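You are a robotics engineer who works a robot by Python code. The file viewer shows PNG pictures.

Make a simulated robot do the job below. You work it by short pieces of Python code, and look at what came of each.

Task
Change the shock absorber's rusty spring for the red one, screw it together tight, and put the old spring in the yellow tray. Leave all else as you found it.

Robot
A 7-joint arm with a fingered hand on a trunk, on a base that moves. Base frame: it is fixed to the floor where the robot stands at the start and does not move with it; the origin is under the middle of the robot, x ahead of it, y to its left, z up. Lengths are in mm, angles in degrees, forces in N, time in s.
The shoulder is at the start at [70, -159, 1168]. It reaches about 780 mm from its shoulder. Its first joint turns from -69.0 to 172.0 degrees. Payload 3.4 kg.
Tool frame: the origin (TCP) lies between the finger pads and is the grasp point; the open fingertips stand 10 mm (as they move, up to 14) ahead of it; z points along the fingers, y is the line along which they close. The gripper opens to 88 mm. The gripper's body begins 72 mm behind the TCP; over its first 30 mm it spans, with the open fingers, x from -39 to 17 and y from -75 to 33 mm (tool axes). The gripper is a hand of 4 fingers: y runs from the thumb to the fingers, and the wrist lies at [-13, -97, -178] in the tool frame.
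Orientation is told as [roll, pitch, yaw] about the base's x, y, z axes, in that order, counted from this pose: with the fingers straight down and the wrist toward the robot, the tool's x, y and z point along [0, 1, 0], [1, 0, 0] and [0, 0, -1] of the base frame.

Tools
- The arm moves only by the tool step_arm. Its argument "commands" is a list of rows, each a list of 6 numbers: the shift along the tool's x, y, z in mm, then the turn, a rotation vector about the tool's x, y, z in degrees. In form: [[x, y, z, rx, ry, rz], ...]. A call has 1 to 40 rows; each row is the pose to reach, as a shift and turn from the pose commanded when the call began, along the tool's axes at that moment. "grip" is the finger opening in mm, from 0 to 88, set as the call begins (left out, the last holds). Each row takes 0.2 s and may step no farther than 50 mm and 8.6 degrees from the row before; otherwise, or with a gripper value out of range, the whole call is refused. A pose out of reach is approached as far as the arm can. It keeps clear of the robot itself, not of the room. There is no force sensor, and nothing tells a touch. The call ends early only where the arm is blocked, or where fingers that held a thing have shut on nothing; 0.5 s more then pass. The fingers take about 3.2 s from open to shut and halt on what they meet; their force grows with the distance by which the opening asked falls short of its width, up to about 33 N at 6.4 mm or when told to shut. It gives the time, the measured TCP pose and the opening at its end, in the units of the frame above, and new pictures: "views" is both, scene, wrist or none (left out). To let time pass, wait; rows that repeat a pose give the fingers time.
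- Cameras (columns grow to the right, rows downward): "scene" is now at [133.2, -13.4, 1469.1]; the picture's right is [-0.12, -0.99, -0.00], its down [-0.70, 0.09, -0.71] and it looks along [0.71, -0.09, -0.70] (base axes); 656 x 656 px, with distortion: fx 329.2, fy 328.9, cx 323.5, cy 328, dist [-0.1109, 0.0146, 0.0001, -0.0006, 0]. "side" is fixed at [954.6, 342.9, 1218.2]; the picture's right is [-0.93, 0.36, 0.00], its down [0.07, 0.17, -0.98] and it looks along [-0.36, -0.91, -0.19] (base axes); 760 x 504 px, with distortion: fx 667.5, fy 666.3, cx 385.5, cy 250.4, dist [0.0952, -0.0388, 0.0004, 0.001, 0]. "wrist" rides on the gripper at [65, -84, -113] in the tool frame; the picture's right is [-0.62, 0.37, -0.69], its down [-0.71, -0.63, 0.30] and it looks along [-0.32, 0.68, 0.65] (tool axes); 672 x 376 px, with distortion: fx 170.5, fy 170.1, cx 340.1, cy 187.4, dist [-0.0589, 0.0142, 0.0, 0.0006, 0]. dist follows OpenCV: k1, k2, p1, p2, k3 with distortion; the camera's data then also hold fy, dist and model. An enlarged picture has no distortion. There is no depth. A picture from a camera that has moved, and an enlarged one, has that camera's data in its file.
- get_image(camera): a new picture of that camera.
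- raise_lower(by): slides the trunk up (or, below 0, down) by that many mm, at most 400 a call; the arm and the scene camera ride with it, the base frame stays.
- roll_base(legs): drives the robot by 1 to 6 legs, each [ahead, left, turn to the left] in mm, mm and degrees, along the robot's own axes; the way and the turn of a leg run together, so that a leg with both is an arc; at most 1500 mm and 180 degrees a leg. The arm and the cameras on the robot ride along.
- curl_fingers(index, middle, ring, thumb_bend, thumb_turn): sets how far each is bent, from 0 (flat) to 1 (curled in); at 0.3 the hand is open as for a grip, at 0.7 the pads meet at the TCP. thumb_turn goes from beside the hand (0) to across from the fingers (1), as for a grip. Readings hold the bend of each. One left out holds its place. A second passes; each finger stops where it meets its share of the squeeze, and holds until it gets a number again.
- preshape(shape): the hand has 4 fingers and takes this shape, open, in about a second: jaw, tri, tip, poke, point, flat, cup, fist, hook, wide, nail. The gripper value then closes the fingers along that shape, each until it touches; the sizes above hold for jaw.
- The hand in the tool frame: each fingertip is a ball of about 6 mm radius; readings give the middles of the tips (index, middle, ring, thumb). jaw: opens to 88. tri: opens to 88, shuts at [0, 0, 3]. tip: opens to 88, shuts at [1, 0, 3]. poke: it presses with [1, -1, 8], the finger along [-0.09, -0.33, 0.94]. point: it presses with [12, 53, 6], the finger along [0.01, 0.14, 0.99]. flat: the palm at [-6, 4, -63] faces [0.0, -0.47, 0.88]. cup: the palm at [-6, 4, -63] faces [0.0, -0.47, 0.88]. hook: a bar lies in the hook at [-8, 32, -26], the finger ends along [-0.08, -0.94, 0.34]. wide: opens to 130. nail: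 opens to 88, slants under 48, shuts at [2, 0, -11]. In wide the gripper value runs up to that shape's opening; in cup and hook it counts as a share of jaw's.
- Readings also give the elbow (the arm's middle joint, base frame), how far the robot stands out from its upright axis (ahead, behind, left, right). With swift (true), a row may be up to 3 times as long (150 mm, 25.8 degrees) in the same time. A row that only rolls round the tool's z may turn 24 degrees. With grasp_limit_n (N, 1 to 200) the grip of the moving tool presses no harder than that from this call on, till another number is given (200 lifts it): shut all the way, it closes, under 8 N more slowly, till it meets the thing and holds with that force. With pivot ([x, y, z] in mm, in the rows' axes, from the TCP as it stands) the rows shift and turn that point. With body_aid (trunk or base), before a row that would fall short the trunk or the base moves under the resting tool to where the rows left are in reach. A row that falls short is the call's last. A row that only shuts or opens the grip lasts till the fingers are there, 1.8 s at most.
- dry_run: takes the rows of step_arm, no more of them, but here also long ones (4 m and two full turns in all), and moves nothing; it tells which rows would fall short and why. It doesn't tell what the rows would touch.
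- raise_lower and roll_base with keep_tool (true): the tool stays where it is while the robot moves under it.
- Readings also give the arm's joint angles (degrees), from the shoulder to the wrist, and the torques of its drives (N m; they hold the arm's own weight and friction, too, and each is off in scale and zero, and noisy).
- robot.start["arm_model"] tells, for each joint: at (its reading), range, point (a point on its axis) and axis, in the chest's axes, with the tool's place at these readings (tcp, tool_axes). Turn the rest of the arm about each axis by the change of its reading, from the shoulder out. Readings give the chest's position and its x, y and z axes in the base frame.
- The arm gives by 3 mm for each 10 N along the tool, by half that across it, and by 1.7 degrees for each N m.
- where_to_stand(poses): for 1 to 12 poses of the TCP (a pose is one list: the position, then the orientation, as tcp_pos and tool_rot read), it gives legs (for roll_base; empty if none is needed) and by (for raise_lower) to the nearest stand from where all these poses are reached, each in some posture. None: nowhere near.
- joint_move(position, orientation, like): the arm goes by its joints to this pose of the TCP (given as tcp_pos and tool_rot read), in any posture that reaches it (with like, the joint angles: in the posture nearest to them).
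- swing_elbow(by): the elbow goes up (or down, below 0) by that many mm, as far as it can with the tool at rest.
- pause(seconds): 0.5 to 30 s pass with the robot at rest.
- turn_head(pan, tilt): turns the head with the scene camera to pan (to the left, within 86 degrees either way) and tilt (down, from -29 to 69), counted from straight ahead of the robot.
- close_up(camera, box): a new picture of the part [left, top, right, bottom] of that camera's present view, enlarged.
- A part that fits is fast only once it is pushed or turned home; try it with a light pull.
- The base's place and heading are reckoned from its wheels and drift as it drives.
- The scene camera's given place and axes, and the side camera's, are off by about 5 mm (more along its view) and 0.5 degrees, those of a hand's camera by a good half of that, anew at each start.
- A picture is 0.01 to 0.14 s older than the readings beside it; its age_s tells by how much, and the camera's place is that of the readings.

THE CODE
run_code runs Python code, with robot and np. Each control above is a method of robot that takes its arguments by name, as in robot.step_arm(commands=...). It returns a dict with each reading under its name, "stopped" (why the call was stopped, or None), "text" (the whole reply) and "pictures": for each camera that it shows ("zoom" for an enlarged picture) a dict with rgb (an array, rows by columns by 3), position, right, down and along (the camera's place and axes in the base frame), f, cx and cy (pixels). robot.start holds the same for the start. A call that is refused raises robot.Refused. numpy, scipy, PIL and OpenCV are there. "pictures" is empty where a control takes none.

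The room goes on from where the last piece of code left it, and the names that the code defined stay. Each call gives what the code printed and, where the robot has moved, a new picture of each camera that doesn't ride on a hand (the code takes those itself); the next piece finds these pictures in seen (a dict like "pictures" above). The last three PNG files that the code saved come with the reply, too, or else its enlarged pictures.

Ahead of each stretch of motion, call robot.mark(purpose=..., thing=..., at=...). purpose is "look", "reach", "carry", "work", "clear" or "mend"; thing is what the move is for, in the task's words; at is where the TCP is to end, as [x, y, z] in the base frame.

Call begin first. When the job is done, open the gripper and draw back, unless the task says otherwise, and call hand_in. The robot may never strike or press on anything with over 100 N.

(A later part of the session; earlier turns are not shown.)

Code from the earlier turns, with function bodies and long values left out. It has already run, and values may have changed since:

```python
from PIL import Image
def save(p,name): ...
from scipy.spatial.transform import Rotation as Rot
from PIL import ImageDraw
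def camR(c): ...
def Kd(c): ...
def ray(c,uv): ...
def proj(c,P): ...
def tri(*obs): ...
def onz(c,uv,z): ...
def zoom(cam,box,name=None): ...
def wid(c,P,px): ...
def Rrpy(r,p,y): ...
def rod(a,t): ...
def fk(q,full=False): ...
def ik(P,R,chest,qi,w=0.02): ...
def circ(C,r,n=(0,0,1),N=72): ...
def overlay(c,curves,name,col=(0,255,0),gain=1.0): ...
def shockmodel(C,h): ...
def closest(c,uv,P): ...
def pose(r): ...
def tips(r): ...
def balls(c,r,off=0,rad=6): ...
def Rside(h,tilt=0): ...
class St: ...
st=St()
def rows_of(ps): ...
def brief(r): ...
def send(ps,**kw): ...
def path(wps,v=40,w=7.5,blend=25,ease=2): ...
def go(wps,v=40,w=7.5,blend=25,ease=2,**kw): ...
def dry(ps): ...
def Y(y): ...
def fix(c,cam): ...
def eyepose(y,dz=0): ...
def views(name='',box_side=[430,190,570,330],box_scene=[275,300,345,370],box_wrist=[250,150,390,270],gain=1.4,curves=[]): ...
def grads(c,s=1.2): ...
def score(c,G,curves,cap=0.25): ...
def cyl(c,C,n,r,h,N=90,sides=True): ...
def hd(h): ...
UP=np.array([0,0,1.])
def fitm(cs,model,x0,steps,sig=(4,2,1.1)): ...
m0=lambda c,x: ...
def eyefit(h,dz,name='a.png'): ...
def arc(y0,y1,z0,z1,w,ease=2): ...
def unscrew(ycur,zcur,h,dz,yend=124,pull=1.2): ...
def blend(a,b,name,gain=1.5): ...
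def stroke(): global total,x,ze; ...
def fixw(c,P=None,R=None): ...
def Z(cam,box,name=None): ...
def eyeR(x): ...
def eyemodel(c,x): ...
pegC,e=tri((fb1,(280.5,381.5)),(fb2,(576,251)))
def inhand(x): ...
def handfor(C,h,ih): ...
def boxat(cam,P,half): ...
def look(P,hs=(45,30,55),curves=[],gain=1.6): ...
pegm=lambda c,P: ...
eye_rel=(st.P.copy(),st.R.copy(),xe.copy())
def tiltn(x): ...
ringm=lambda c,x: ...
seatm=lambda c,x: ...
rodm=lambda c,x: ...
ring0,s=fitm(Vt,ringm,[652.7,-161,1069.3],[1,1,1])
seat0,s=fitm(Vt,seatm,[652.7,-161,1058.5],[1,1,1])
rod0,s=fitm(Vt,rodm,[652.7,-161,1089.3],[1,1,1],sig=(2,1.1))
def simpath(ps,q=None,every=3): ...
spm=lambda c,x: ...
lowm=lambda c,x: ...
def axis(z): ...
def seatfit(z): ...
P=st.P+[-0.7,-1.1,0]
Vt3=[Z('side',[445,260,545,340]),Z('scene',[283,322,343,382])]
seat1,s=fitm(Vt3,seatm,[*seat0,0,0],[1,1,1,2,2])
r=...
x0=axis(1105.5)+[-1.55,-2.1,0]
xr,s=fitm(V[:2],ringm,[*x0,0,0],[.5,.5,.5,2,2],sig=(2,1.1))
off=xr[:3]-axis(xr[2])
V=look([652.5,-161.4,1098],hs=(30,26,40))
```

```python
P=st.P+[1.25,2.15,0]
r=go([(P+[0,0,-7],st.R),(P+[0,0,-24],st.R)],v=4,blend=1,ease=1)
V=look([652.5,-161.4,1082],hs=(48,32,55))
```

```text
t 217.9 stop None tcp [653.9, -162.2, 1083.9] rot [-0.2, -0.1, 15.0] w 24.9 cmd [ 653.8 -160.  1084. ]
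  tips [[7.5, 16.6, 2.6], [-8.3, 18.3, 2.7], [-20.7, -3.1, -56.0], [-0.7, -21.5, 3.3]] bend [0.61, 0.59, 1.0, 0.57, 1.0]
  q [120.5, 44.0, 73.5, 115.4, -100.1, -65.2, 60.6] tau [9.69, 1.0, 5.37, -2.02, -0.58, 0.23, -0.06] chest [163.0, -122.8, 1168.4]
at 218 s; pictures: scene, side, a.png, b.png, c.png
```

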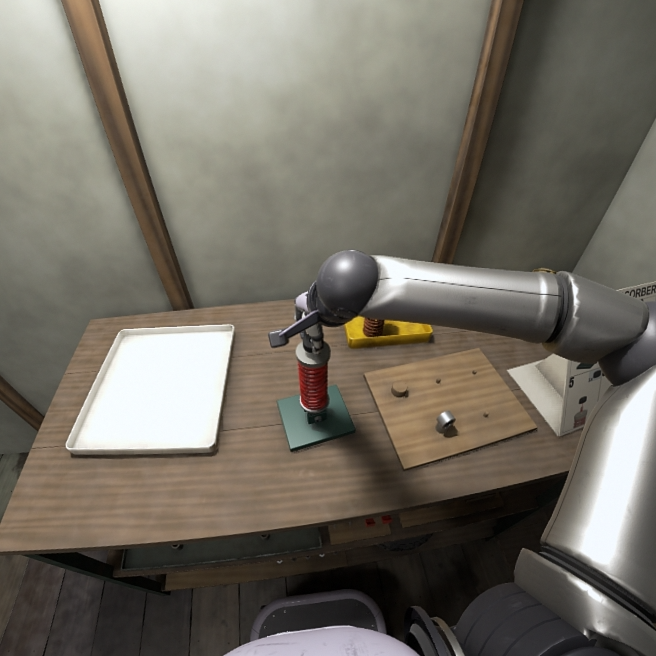

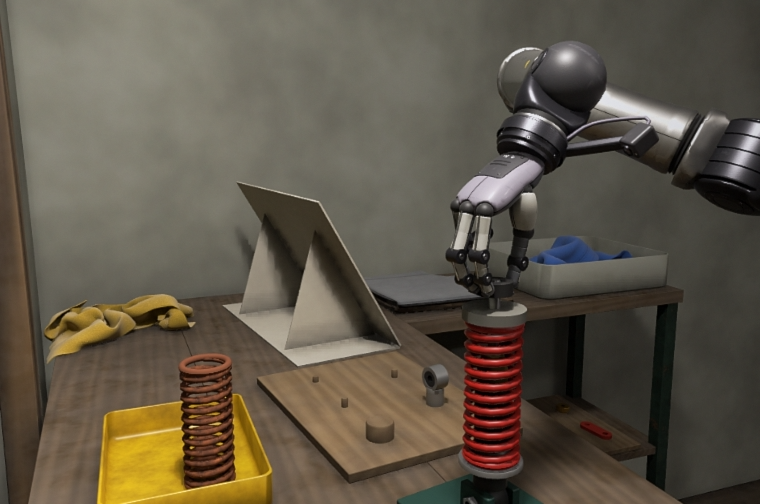

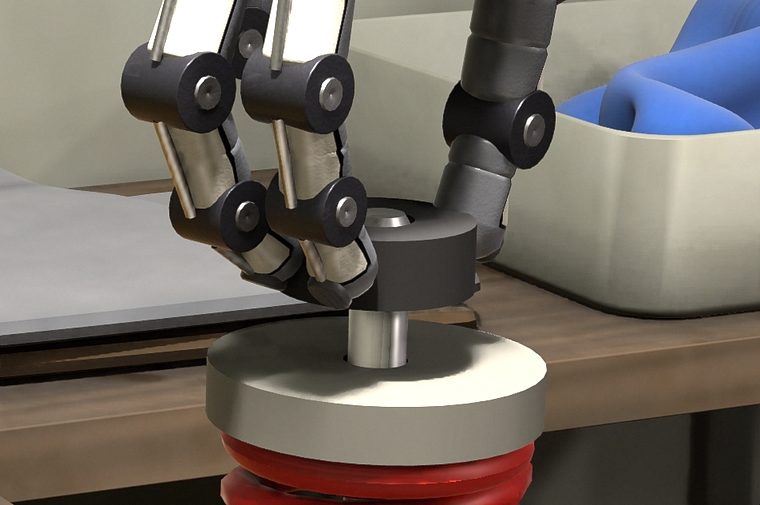

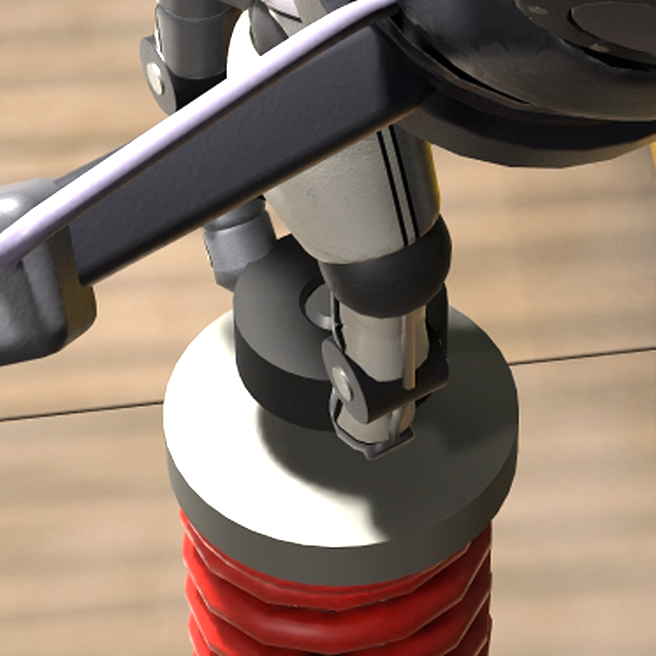

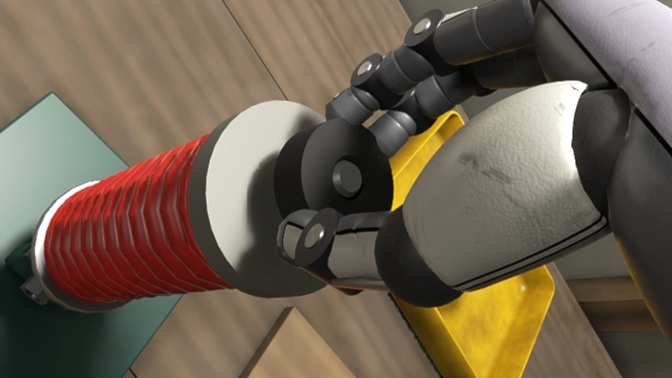

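```python
Vb=[Z('side',boxat('side',[588,-414,888],42)),Z('scene',boxat('scene',[588,-414,888],27))]
xb,s=fitm(Vb,eyemodel,eye_rel[2],[1,1,1,2,2,4]);print('eye on peg',xb,s)
r=go([(st.P+[0,0,-13.4],st.R)],v=4,ease=1)
robot.mark(purpose='clear',thing="black ring",at=[654,-160,1115])
r=send([(st.P,st.R)],grip=46)
G=np.array([589.7,-419.2,893.3]);Rg=Y(xb[5])
robot.mark(purpose='reach',thing="top eye",at=[float(v) for v in G.round()])
r=go([([653.8,-160,1128],Y(15)),([600,-370,1100],Rg),([G[0],G[1],990],Rg),(G,Rg)],v=36,blend=28,ease=3)
V=look(pegC+[0,0,28])
xw,s=fitm(V[2:],lambda c,x:eyemodel(c,[*x,0,0,xb[5]]),G-[0.4,0,3],[1,1,1]);print('wrist fit',xw,s,st.R.T@(xw-st.P))
overlay(V[2],eyemodel(V[2],[*(G-[0.4,0,3]),0,0,xb[5]]),'c.png')
```

```text
eye on peg [ 587.62 -414.37  895.84    0.14    0.07   15.62] 0.7351846197967102
t 219.8 stop None tcp [654.5, -161.3, 1071.1] rot [-0.2, -0.2, 15.0] w 25.3 cmd [ 653.8 -160.  1070.6]
  tips [[8.3, 16.2, 3.9], [-6.6, 18.9, 3.3], [-20.7, -3.1, -56.0], [-1.4, -21.7, 1.9]] bend [0.6, 0.59, 1.0, 0.58, 1.0]
  q [118.7, 44.4, 73.4, 116.4, -102.5, -64.7, 61.9] tau [8.24, 0.76, 4.63, -1.34, -0.28, 0.15, -0.12] chest [162.5, -122.9, 1166.7]
t 221.2 stop None tcp [653.1, -161.7, 1070.2] rot [-0.2, -0.1, 15.0] w 46.7 cmd [ 653.8 -160.  1070.6]
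  tips [[6.4, 29.7, 2.8], [-7.1, 28.8, 2.9], [-20.9, -5.8, -46.9], [0.5, -30.3, 3.1]] bend [0.48, 0.49, 0.95, 0.48, 1.0]
  q [118.6, 44.4, 73.3, 116.5, -102.6, -64.6, 62.0] tau [9.74, -0.18, 5.37, -2.18, -0.44, 0.22, -0.13] chest [162.5, -122.9, 1166.6]
t 225.8 stop None tcp [589.4, -419.3, 892.6] rot [-0.1, 0.2, 15.7] w 47.0 cmd [ 589.7 -419.2  893.3]
  tips [[6.4, 29.7, 2.8], [-7.1, 28.8, 2.9], [-21.4, -6.7, -45.1], [0.5, -30.3, 3.1]] bend [0.49, 0.49, 0.95, 0.48, 1.0]
  q [111.6, 94.9, 50.6, 120.6, -112.5, -40.1, 18.6] tau [4.77, -2.39, 5.67, 0.2, -0.15, 0.38, -0.16] chest [162.9, -125.3, 1167.5]
wrist fit [ 591.53 -420.54  887.61] 0.7023668772186102 [-1.78  1.4   5.69]
at 226 s; pictures: scene, side, a.png, b.png, c.png
```

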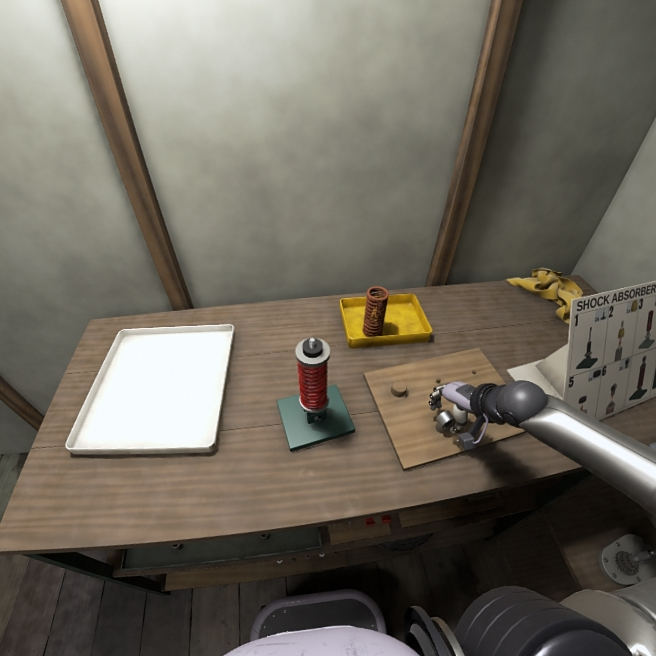

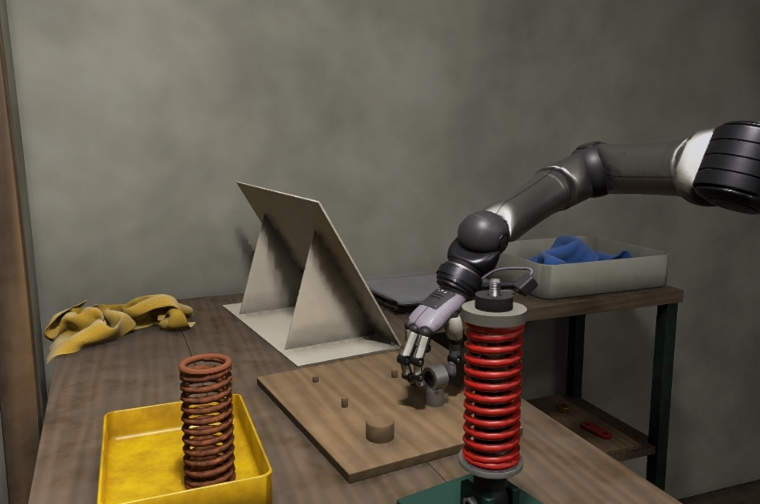

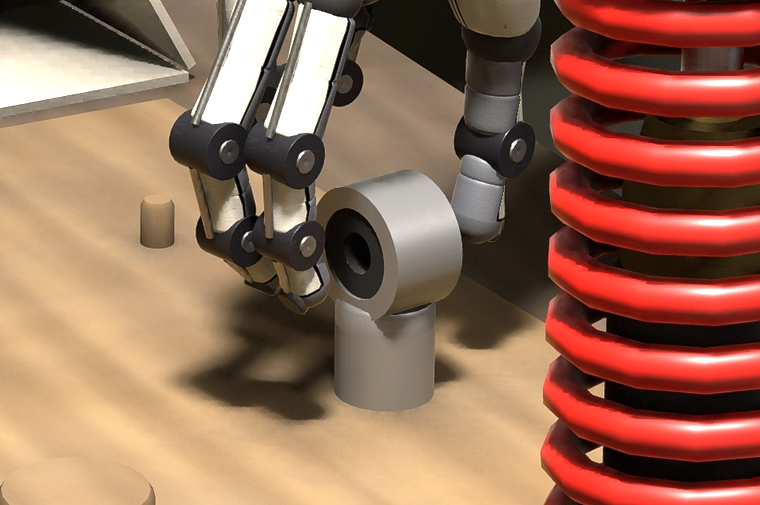

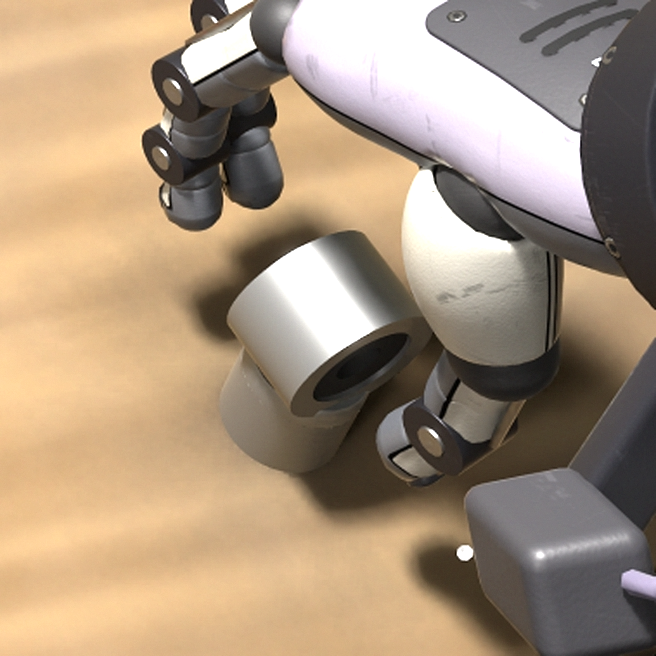

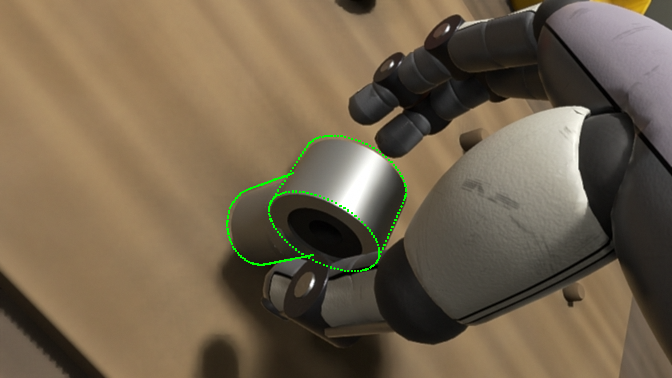

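```python
for n,o in (('index',((V[0],(305,285)),(V[1],(194,203)))),('thumb',((V[0],(477,218)),(V[1],(404,449))))):
    p,e=tri(*o);print(n,st.R.T@(p-xb[:3]),e)
Vt4=[Z('side',[445,260,545,340]),Z('scene',[283,322,343,382])]
ring1,s=fitm(Vt4,ringm,[*ring0,0,0],[1,1,1,2,2]);print('ring now',ring1,s,ring0)
rod2,s=fitm(Vt4,rodm,rod0,[1,1,1],sig=(2,1.1));print('rod',rod2,s,rod0)
r=send([(st.P,st.R)],grip=0,grasp_limit_n=8)
assert 8<r['width']<22
robot.mark(purpose='carry',thing="top eye, onto the rod",at=[652,-161,1122])
r=go([(st.P+[0,0,26],st.R)],v=7,ease=1)
V=look(pegC+[0,0,45])
xe,s=fitm(V[:2],eyemodel,xb+[0,0,25,0,0,0],[1.5,1.5,1.5,4,4,5],sig=(6,4,2,1.1));print(xe,s)
for c,n in zip(V[:2],'abc'): overlay(c,eyemodel(c,xe),n+'.png',gain=1.5)
```

```text
index [ 7.98 31.68 -0.11] [0.39, 0.39]
thumb [  3.45 -26.31  -0.94] [0.33, 0.33]
ring now [ 653.57 -161.71 1069.6    -0.21    0.04] 0.7899615524946948 [ 652.6  -161.49 1069.63]
rod [ 652.34 -161.51 1090.57] 0.7488398459232968 [ 652.44 -161.34 1089.95]
t 228.3 stop None tcp [589.8, -419.6, 892.4] rot [-0.1, 0.2, 15.7] w 12.9 cmd [ 589.7 -419.2  893.3]
  tips [[7.3, 11.0, 3.7], [-7.2, 9.7, 3.2], [-21.2, -5.8, -51.4], [-0.5, -15.1, 1.8]] bend [0.66, 0.66, 0.99, 0.62, 1.0]
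  q [111.6, 94.8, 50.6, 120.6, -112.5, -40.0, 18.7] tau [4.29, -1.82, 5.84, 0.33, -0.17, 0.38, -0.08] chest [163.2, -125.4, 1167.5]
t 229.8 stop None tcp [589.0, -420.5, 919.8] rot [-0.1, 0.2, 15.7] w 12.8 cmd [ 589.7 -419.2  919.3]
  tips [[6.8, 9.6, 3.0], [-8.0, 8.5, 3.9], [-22.0, -3.5, -55.5], [-0.5, -15.1, 1.8]] bend [0.67, 0.67, 1.0, 0.62, 1.0]
  q [114.0, 96.7, 53.9, 122.1, -108.7, -45.4, 16.0] tau [5.4, -1.89, 6.75, 0.2, -0.1, 0.41, -0.18] chest [163.1, -125.4, 1167.5]
[ 587.06 -414.09  922.79    1.51    6.36   12.65] 0.7117754298398471
at 230 s; pictures: scene, side, c.png, a.png, b.png
```

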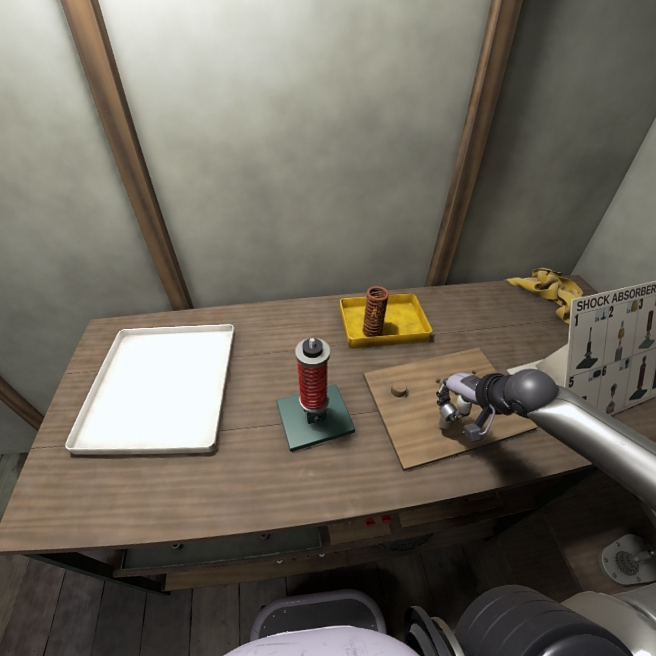

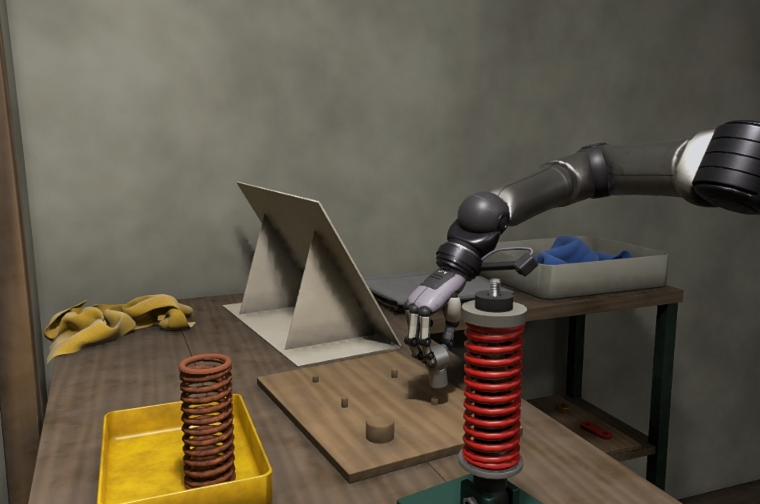

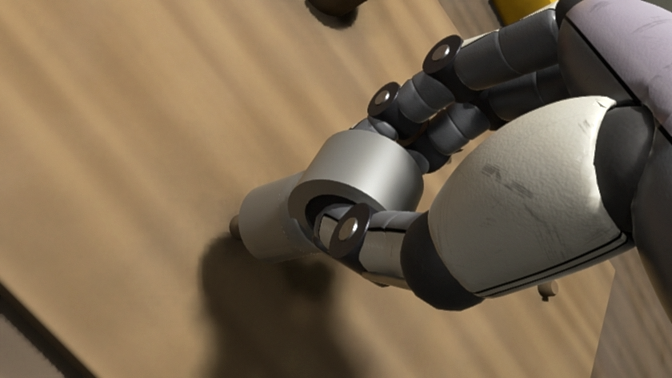

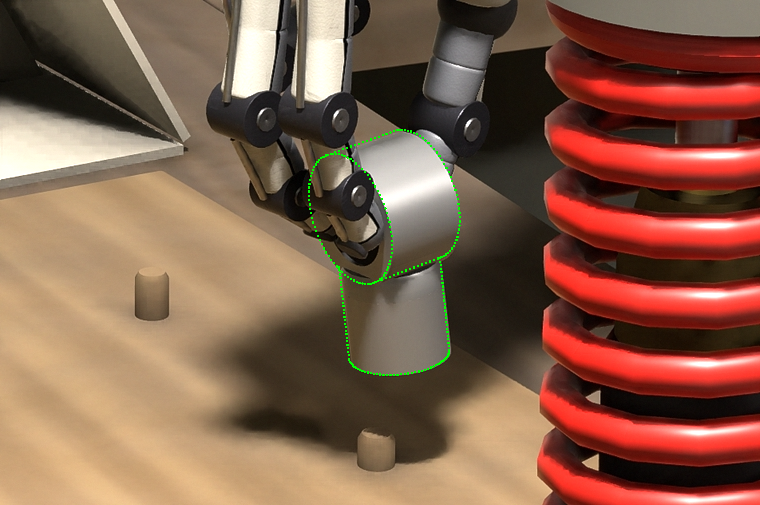

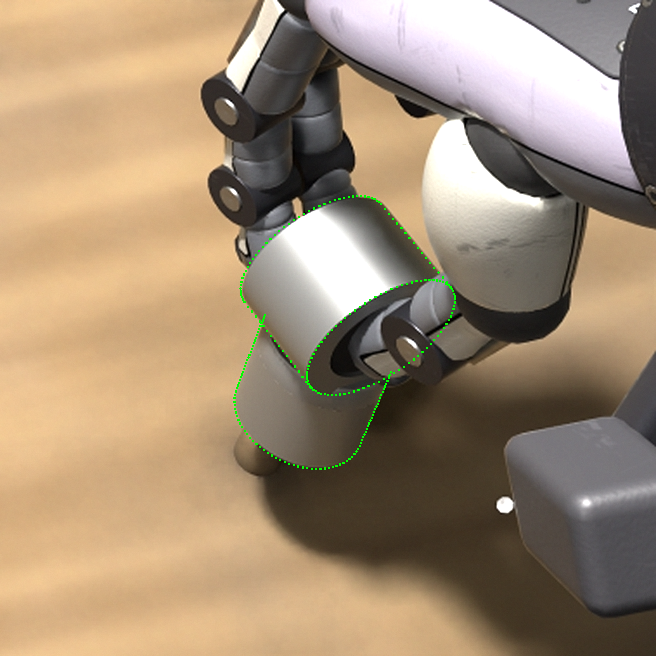

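```python
ih=(np.array([0,-2.5,3.]),inhand(xe)[1])
r=go([handfor([595,-405,1060],45,ih),handfor([635,-260,1155],95,ih),handfor(axis(1150),120,ih),handfor(axis(1136),120,ih)],v=30,w=7,blend=50,ease=4)
AXn=np.array([652.44-653.69,-161.34+160.51,172]);AXn/=np.linalg.norm(AXn)
def eyeat(z,h):
    V=look([652.3,-161.5,z-20],hs=(52,34,55))
    xe,s=max((fitm(V[:2],eyemodel,[*axis(z),0,0,h+d],[1.5,1.5,1.5,4,4,5],sig=(6,4,2,1.1)) for d in (-6,4)),key=lambda a:a[1]);print('eye',xe,s)
    b=xe[:3]-37*eyeR(xe)[:,2];print('mouth',b,'off',b-axis(b[2]),'centre off',xe[:3]-axis(xe[2]))
    for c,n in zip(V[:2],'abc'): overlay(c,eyemodel(c,xe)+rodm(c,axis(1089.3)),n+'.png',gain=1.6)
    return xe,V
xe,V=eyeat(1136,120)
```

```text
t 235.3 stop None tcp [651.0, -159.7, 1139.1] rot [-3.0, -5.6, 123.2] w 11.0 cmd [ 650.8 -159.8 1139.2]
  tips [[6.2, 9.6, 3.1], [-5.8, 8.0, 3.3], [-22.0, -3.5, -55.5], [0.0, -15.7, 2.1]] bend [0.68, 0.68, 1.0, 0.62, 1.0]
  q [111.5, 32.0, 80.8, 69.5, -31.6, -91.1, -83.0] tau [13.39, 1.23, 6.04, -1.53, 0.45, 0.13, -0.06] chest [163.2, -123.4, 1169.0]
eye [ 653.59 -161.67 1138.14   -0.22    1.6   121.83] 0.6922720840949481
mouth [ 652.56 -161.81 1101.15] off [ 0.2  -0.41  0.  ] centre off [ 1.5  -0.09  0.  ]
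at 235 s; pictures: scene, side, c.png, a.png, b.png
```

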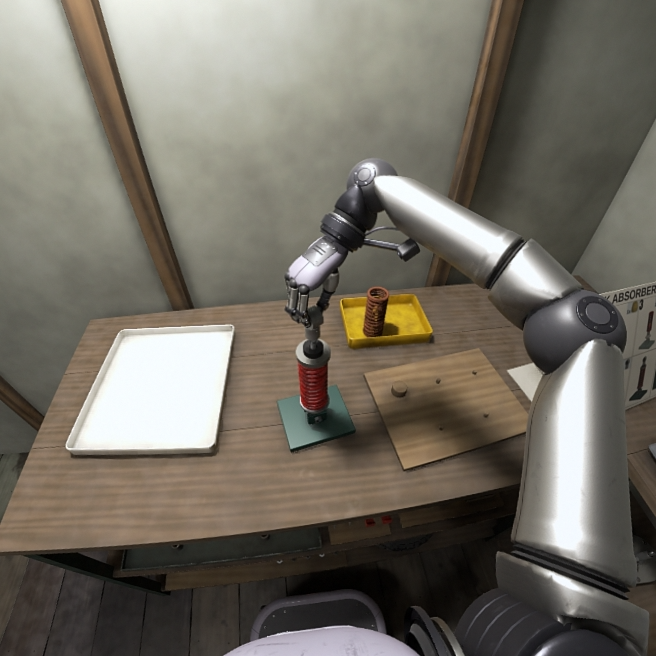

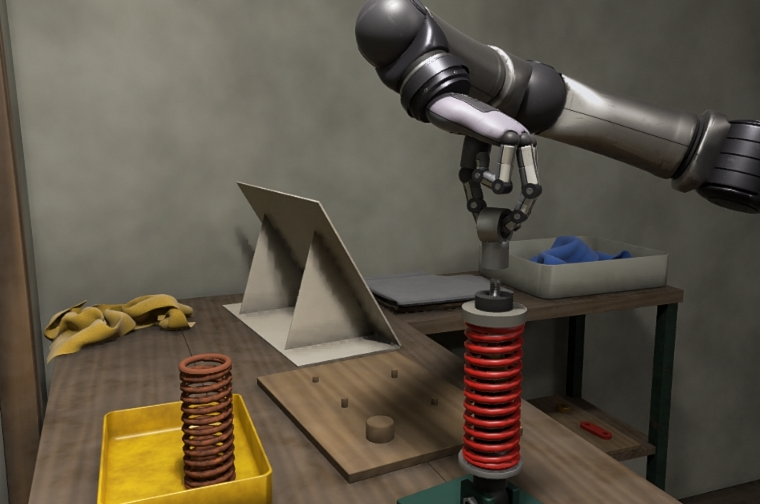

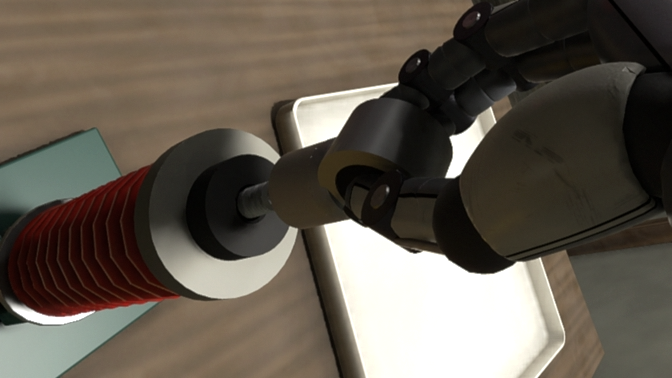

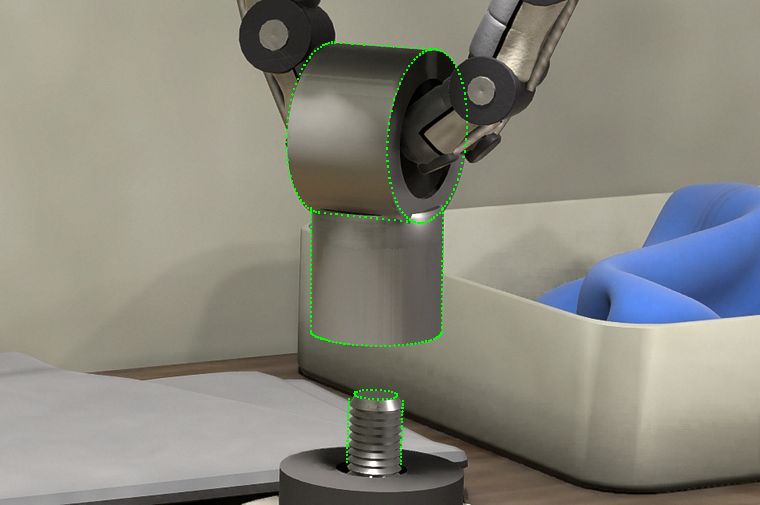

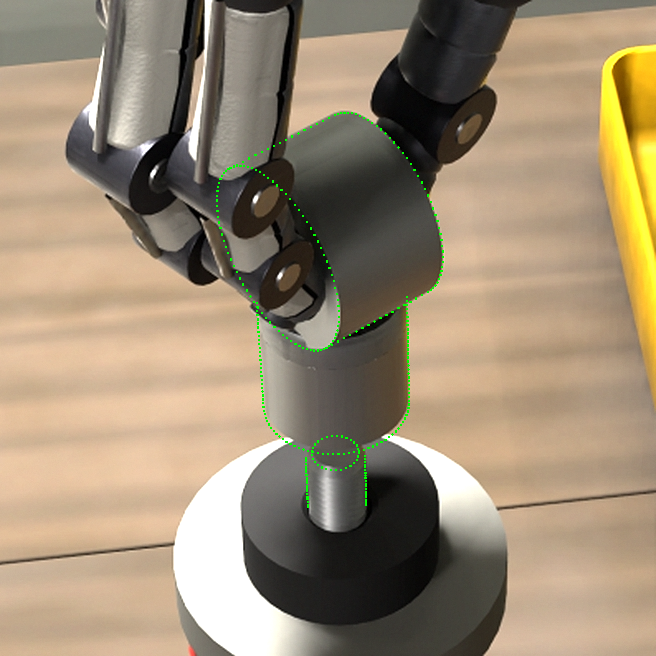

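```python
ih=inhand(xe)
Rax=Rot.from_rotvec(np.cross(UP,AXn)).as_matrix()
ih=(ih[0],st.R.T@Rax.T@eyeR(xe))
A=axis(1125)+[0,-0.1,0]
def onrod(z,h): return handfor([A[0],A[1],z],h,ih)
r=go([onrod(1130,122),onrod(1117.2,122)],v=3.5,w=1.5,blend=1,ease=1)
xe,V=eyeat(1118.5,122)
```

```text
t 237.3 stop None tcp [649.0, -160.1, 1118.3] rot [-5.0, -5.2, 123.4] w 12.4 cmd [ 649.3 -159.8 1118.2]
  tips [[7.3, 10.4, 3.3], [-8.3, 7.8, 3.1], [-22.0, -3.5, -55.5], [0.2, -14.6, 1.3]] bend [0.67, 0.68, 1.0, 0.62, 1.0]
  q [110.3, 34.5, 80.0, 74.1, -33.1, -86.8, -84.7] tau [12.44, 1.36, 5.98, -1.83, 0.37, 0.17, -0.2] chest [163.2, -123.3, 1169.0]
eye [ 652.6  -161.35 1118.26    0.3     0.22  121.2 ] 0.7080941581613138
mouth [ 652.46 -161.16 1081.26] off [-0.05  0.14  0.  ] centre off [0.36 0.12 0.  ]
at 237 s; pictures: scene, side, c.png, a.png, b.png
```

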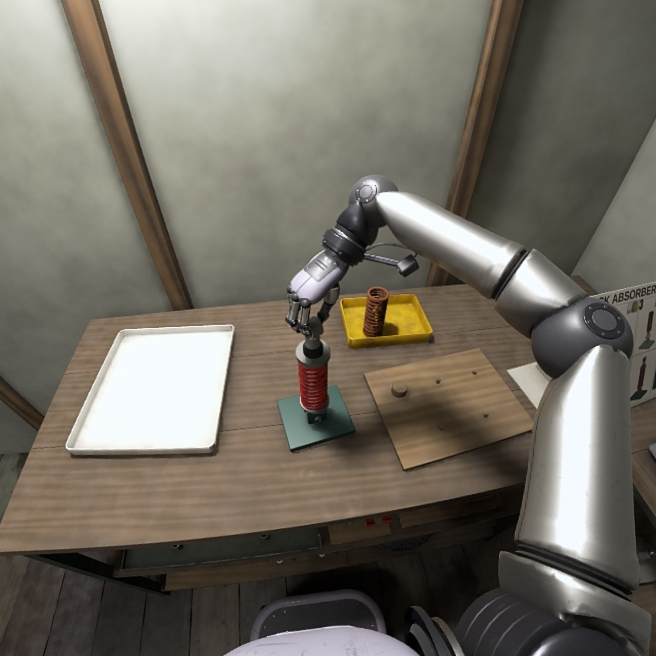

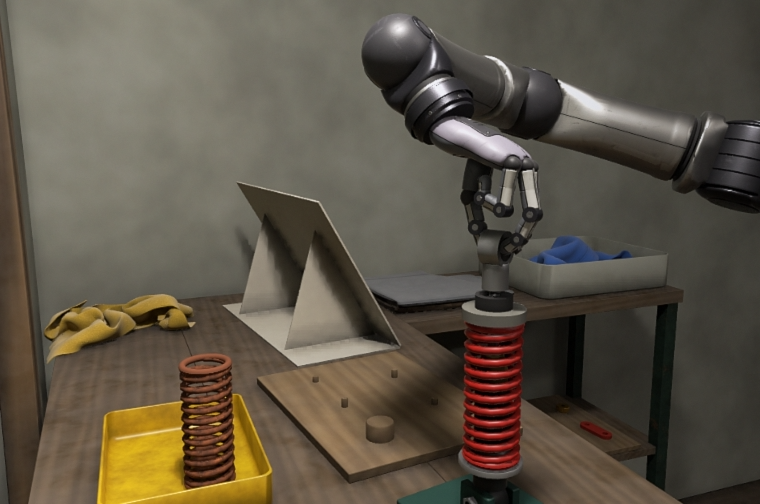

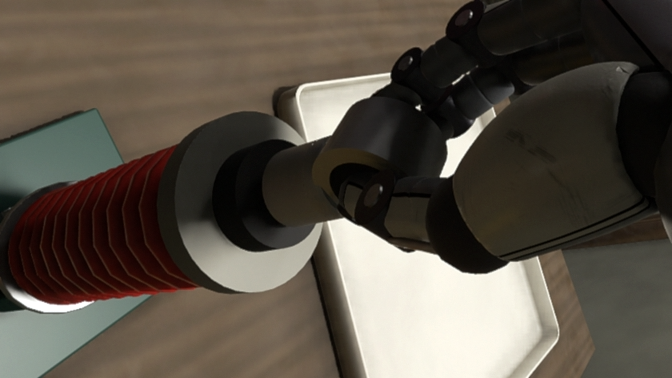

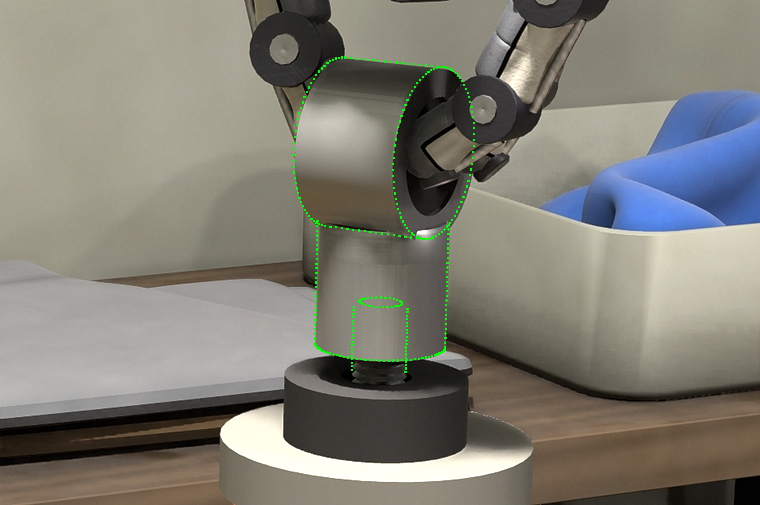

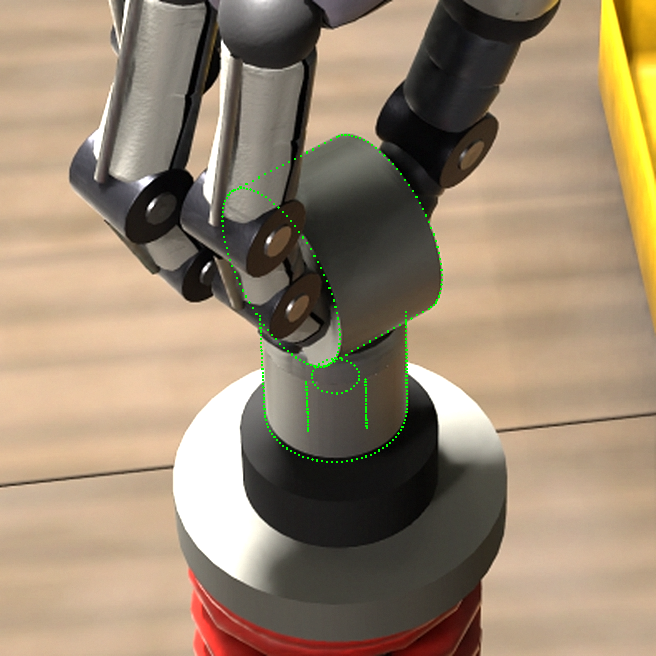

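```python
E=axis(1112.35)
print('before');xa=eyefit(121,6.2,'b.png')
def ramp(total,w,ease=2):
    n=1
    while True:
        sp=np.array([min(1,(i+1)/(ease+1),(n-i)/(ease+1)) for i in range(n)])
        if sp.sum()*w>=abs(total): return np.cumsum(sp)/sp.sum()
        n+=1
def spin(ang,dz,w,C=(652.0,-161.6)):
    C=np.array([C[0],C[1],0]);out=[]
    for u in ramp(ang,w):
        M=Rot.from_euler('z',ang*u,degrees=True).as_matrix();out.append((C+M@(st.P-C)+[0,0,dz*u],M@st.R))
    return out
robot.mark(purpose='work',thing="screw the top eye onto the shock absorber",at=[652,-162,1116])
ps=spin(-184,-1.2,8.3)
ps=[(P-[0,0,0.7],R) for P,R in ps];dry(ps)
r=send(ps)
xa2=eyefit(118,5.5)
```

```text
before
eye heading, rise, sideways [119.54   5.99   0.12] 0.72
would fall short: row 24, 25 (row 24: joint 6 at its end (1 is at the shoulder); short by 0.0 mm and 135.0 degrees; another posture of the arm reaches the last pose; with body_aid the robot looks for a place from which the rows are in reach)
fingertips at the last pose, as now bent (base frame): [[665.0, -170.0, 1113.0], [651.0, -175.0, 1114.0], [636.0, -164.0, 1172.0], [647.0, -151.0, 1113.0]]
t 242.9 stop None tcp [653.9, -166.1, 1116.8] rot [-5.0, -5.1, -60.6] w 10.9 cmd [ 654.5 -163.6 1116.3]
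  tips [[6.6, 11.2, 2.9], [-6.0, 9.0, 2.8], [-22.0, -3.5, -55.5], [2.2, -14.0, 1.4]] bend [0.66, 0.67, 1.0, 0.63, 1.0]
  q [148.6, -3.5, 38.1, 90.5, -58.0, -82.8, 114.8] tau [8.48, 3.83, 2.38, -4.57, -0.12, 0.27, -0.02] chest [162.9, -123.5, 1167.4]
eye heading, rise, sideways [113.02   5.17   0.11] 0.72
at 243 s; pictures: scene, side, b.png, a.png
```

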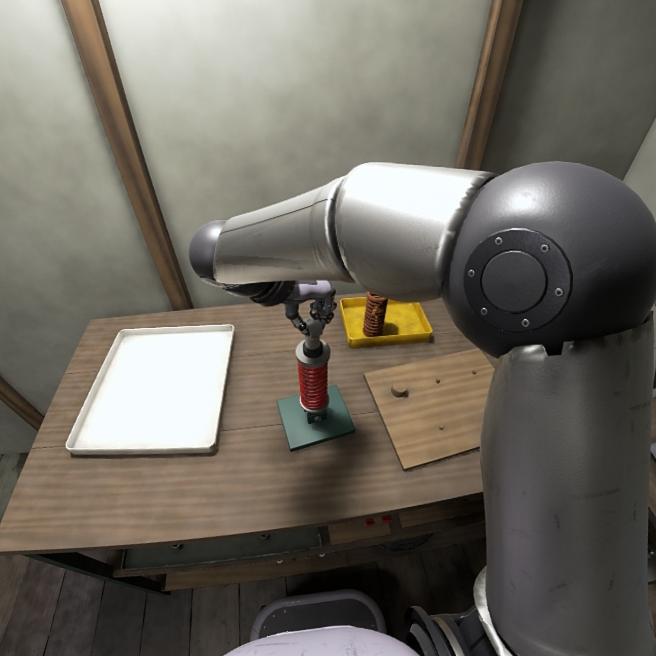

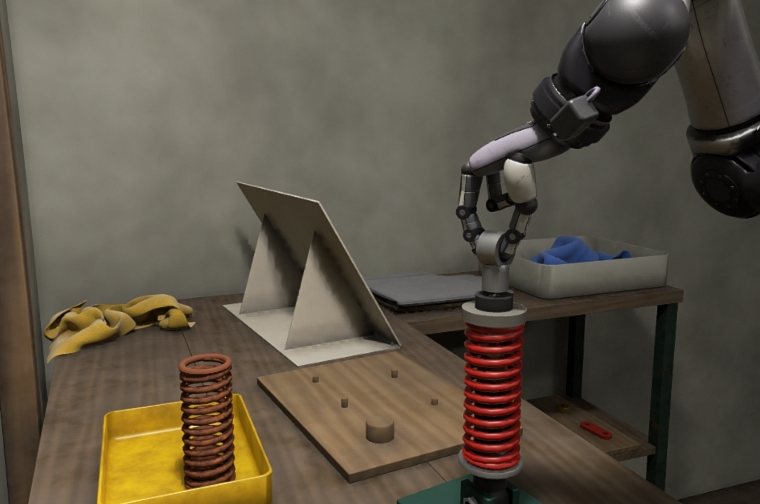

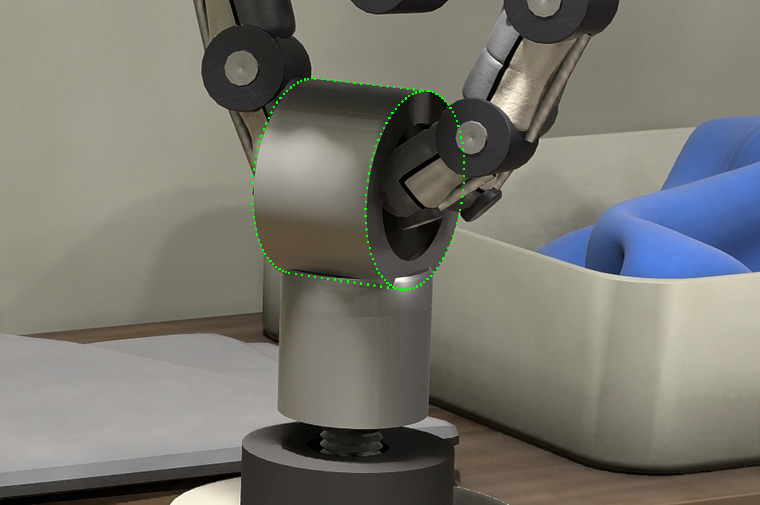

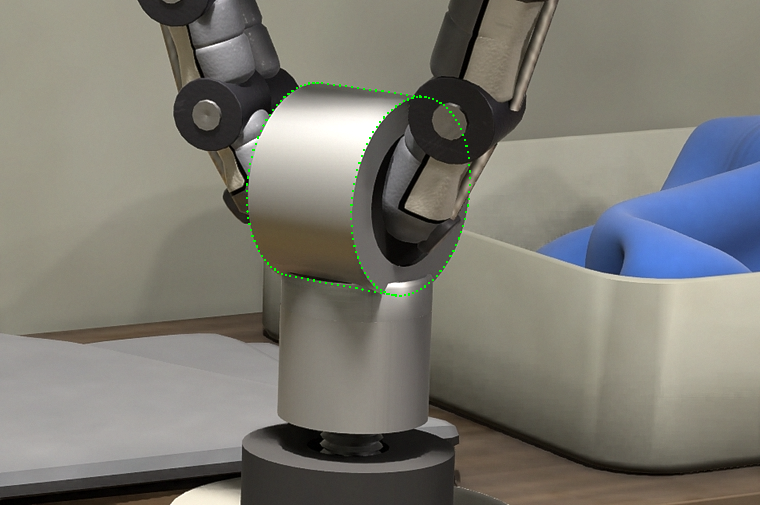

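```python
bias=np.array([0,0.3,0]);x=xa2
def regrip(h,dz,force):
    P1,R1=eyepose(h,dz-1.0)
    y0=np.degrees(np.arctan2(st.R[1,1],st.R[0,1]))
    T=Rot.from_matrix(Y(y0).T@st.R).as_rotvec();o=st.P-eyepose(y0,dz-1.0)[0]
    tilted=np.degrees(np.linalg.norm(T))>0.5
    ps=[(eyepose(y0+(h-y0)*u,dz-1.0)[0]+o*(1-u),Y(y0+(h-y0)*u)@Rot.from_rotvec(T*(1-u)).as_matrix()) for u in ramp(h-y0,8.3 if tilted else 20)]
    r=send([(st.P,st.R)]+ps,grip=47);assert not r['stopped']
    r=send([(st.P,st.R)],grip=0,grasp_limit_n=force);assert not r['stopped']
def screw(yend=-56,force=14,w=15):
    global x
    h=x[0];dz=x[1]
    robot.mark(purpose='work',thing="screw the top eye onto the shock absorber",at=[float(v) for v in eyepose(yend,dz-1.7)[0].round()])
    regrip(h,dz,force)
    r=send(arc(h,yend,dz-1.0,dz-1.0-(h-yend)/240-0.5,w));assert not r['stopped']
    x=eyefit(yend+180,dz-(h-yend)/240)
screw()
```

```text
t 249.3 stop None tcp [650.8, -162.2, 1119.0] rot [0.1, -0.2, 112.9] w 47.1 cmd [ 652.1 -161.3 1119.5]
  tips [[7.0, 29.9, 3.1], [-6.9, 30.1, 4.0], [-21.1, -6.1, -46.3], [-0.5, -31.1, 3.7]] bend [0.48, 0.48, 0.95, 0.48, 1.0]
  q [114.3, 33.8, 76.2, 75.9, -35.3, -83.6, -72.9] tau [11.71, 0.33, 5.63, -2.01, 0.26, -0.02, -0.16] chest [163.4, -123.1, 1167.9]
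t 251.7 stop None tcp [651.4, -161.9, 1119.5] rot [0.1, -0.3, 112.9] w 10.3 cmd [ 652.1 -161.3 1119.5]
  tips [[6.9, 10.0, 3.5], [-7.4, 9.7, 4.6], [-21.0, -6.1, -52.4], [0.4, -14.2, 2.5]] bend [0.66, 0.66, 0.99, 0.62, 1.0]
  q [114.2, 33.8, 76.2, 75.9, -35.2, -83.5, -72.9] tau [13.0, 1.71, 5.9, -2.66, 0.18, 0.0, -0.1] chest [163.6, -122.7, 1167.8]
t 255.2 stop None tcp [654.1, -164.5, 1118.0] rot [0.1, -0.2, -55.7] w 10.1 cmd [ 652.6 -162.2 1118.3]
  tips [[8.2, 10.4, 3.3], [-8.1, 10.1, 3.9], [-20.7, -5.0, -54.8], [1.3, -13.9, 1.5]] bend [0.65, 0.65, 1.0, 0.63, 1.0]
  q [153.4, 0.3, 36.8, 97.1, -57.0, -72.8, 113.6] tau [7.91, 3.02, 3.43, -3.88, 0.58, -0.1, -0.15] chest [164.9, -124.1, 1166.9]
eye heading, rise, sideways [121.75   4.46   0.2 ] 0.69
at 255 s; pictures: scene, side, a.png
```

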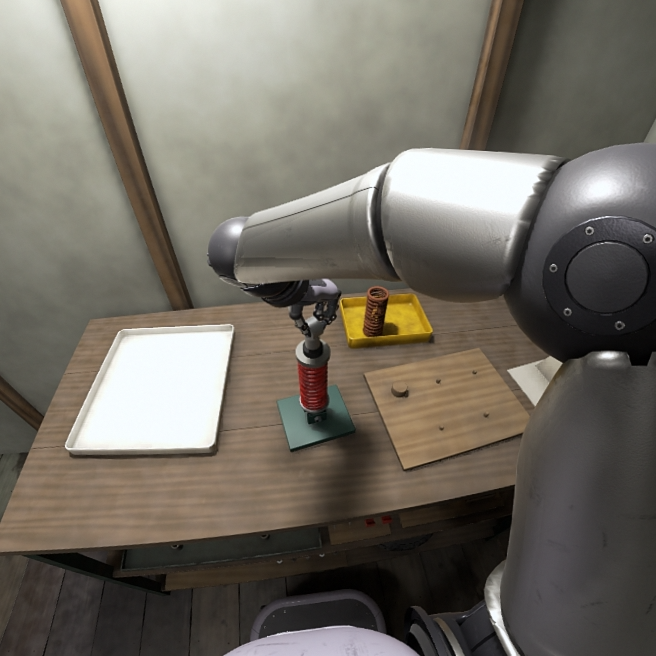

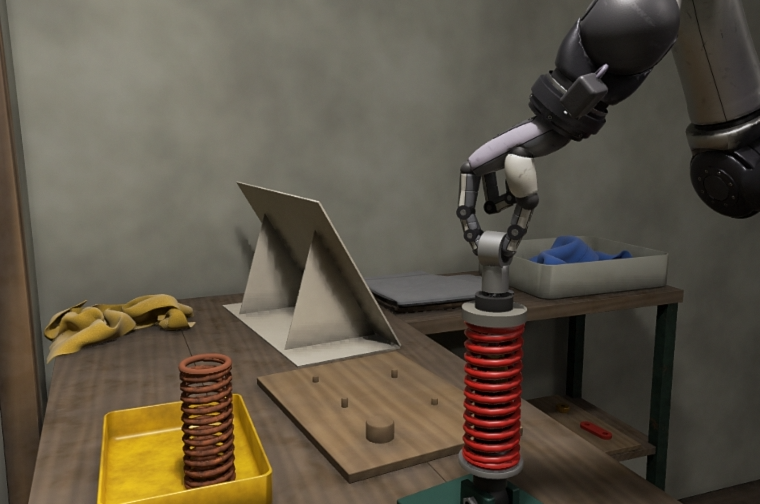

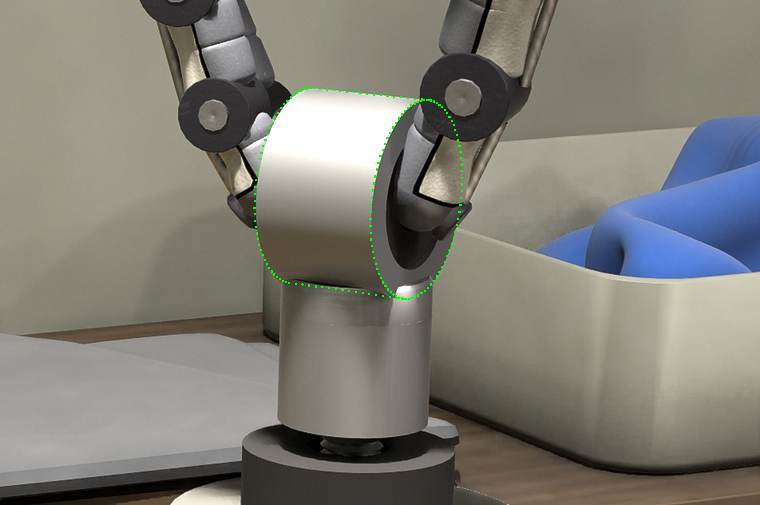

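```python
for k in range(3):
    xp=x.copy();screw()
    if abs(xp[1]-x[1]-0.75)>0.3 or abs(x[2]-0.1)>0.5 or st.r['joint angles'][0]>163: break
```

```text
t 259.3 stop None tcp [652.4, -163.1, 1117.3] rot [-0.1, -0.1, 121.9] w 47.2 cmd [ 652.  -161.3 1118.8]
  tips [[8.3, 30.0, 2.7], [-7.2, 30.3, 2.8], [-21.8, -6.2, -47.1], [-0.9, -30.7, 2.0]] bend [0.48, 0.48, 0.95, 0.49, 1.0]
  q [112.6, 30.4, 77.3, 70.8, -34.7, -90.0, -80.9] tau [11.86, 0.44, 5.27, -1.98, 0.28, -0.07, -0.17] chest [163.2, -123.9, 1168.0]
t 262.0 stop None tcp [651.3, -161.0, 1117.0] rot [-0.1, -0.2, 121.9] w 12.4 cmd [ 652.  -161.3 1118.8]
  tips [[7.2, 10.4, 2.5], [-7.3, 10.3, 3.2], [-21.3, -6.4, -53.3], [0.6, -14.0, 2.1]] bend [0.66, 0.67, 1.0, 0.63, 1.0]
  q [112.5, 30.4, 77.2, 70.9, -34.7, -89.9, -80.9] tau [14.0, 1.4, 6.13, -2.83, 0.23, 0.12, -0.15] chest [163.2, -123.7, 1168.0]
t 265.3 stop None tcp [653.4, -164.4, 1116.7] rot [0.3, -0.3, -55.9] w 12.1 cmd [ 652.6 -162.2 1117.6]
  tips [[7.7, 10.2, 3.5], [-7.3, 11.2, 3.7], [-20.9, -3.7, -55.3], [1.1, -14.4, 2.3]] bend [0.65, 0.66, 1.0, 0.62, 1.0]
  q [153.9, -0.6, 35.8, 97.1, -55.9, -71.8, 113.2] tau [9.03, 3.89, 3.03, -4.8, 0.14, 0.05, -0.12] chest [163.7, -124.3, 1167.7]
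eye heading, rise, sideways [124.57   3.84   0.18] 0.67
t 269.5 stop None tcp [650.9, -161.9, 1118.5] rot [0.1, 0.1, 124.7] w 46.6 cmd [ 652.  -161.3 1118.2]
  tips [[6.7, 30.0, 2.9], [-7.0, 28.9, 2.7], [-20.8, -6.1, -47.2], [-0.5, -30.6, 1.5]] bend [0.48, 0.48, 0.95, 0.5, 1.0]
  q [112.6, 29.4, 76.9, 69.6, -34.3, -91.8, -83.5] tau [13.16, 0.41, 5.28, -2.27, 0.24, -0.08, -0.19] chest [163.3, -123.7, 1167.8]
t 272.0 stop None tcp [650.8, -161.4, 1118.2] rot [0.1, 0.0, 124.6] w 13.0 cmd [ 652.  -161.3 1118.2]
  tips [[7.5, 10.2, 2.9], [-7.0, 9.8, 2.9], [-21.1, -5.9, -51.8], [-0.3, -15.1, 2.0]] bend [0.66, 0.66, 0.99, 0.61, 1.0]
  q [112.6, 29.4, 76.8, 69.7, -34.3, -91.7, -83.4] tau [13.48, 1.94, 5.68, -1.93, -0.01, -0.02, -0.11] chest [163.5, -123.3, 1166.9]
t 275.6 stop None tcp [652.4, -164.7, 1116.0] rot [0.2, -0.1, -55.9] w 12.1 cmd [ 652.6 -162.2 1116.9]
  tips [[8.1, 9.8, 3.7], [-7.1, 11.4, 3.4], [-22.4, -3.0, -54.7], [0.9, -14.1, 1.4]] bend [0.65, 0.66, 1.0, 0.61, 1.0]
  q [153.9, -1.1, 35.4, 97.0, -55.2, -71.4, 112.8] tau [8.76, 3.4, 3.5, -4.79, 0.33, 0.26, -0.11] chest [164.0, -124.7, 1168.1]
eye heading, rise, sideways [138.66   3.2   -2.34] 0.53
at 276 s; pictures: scene, side, a.png
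```

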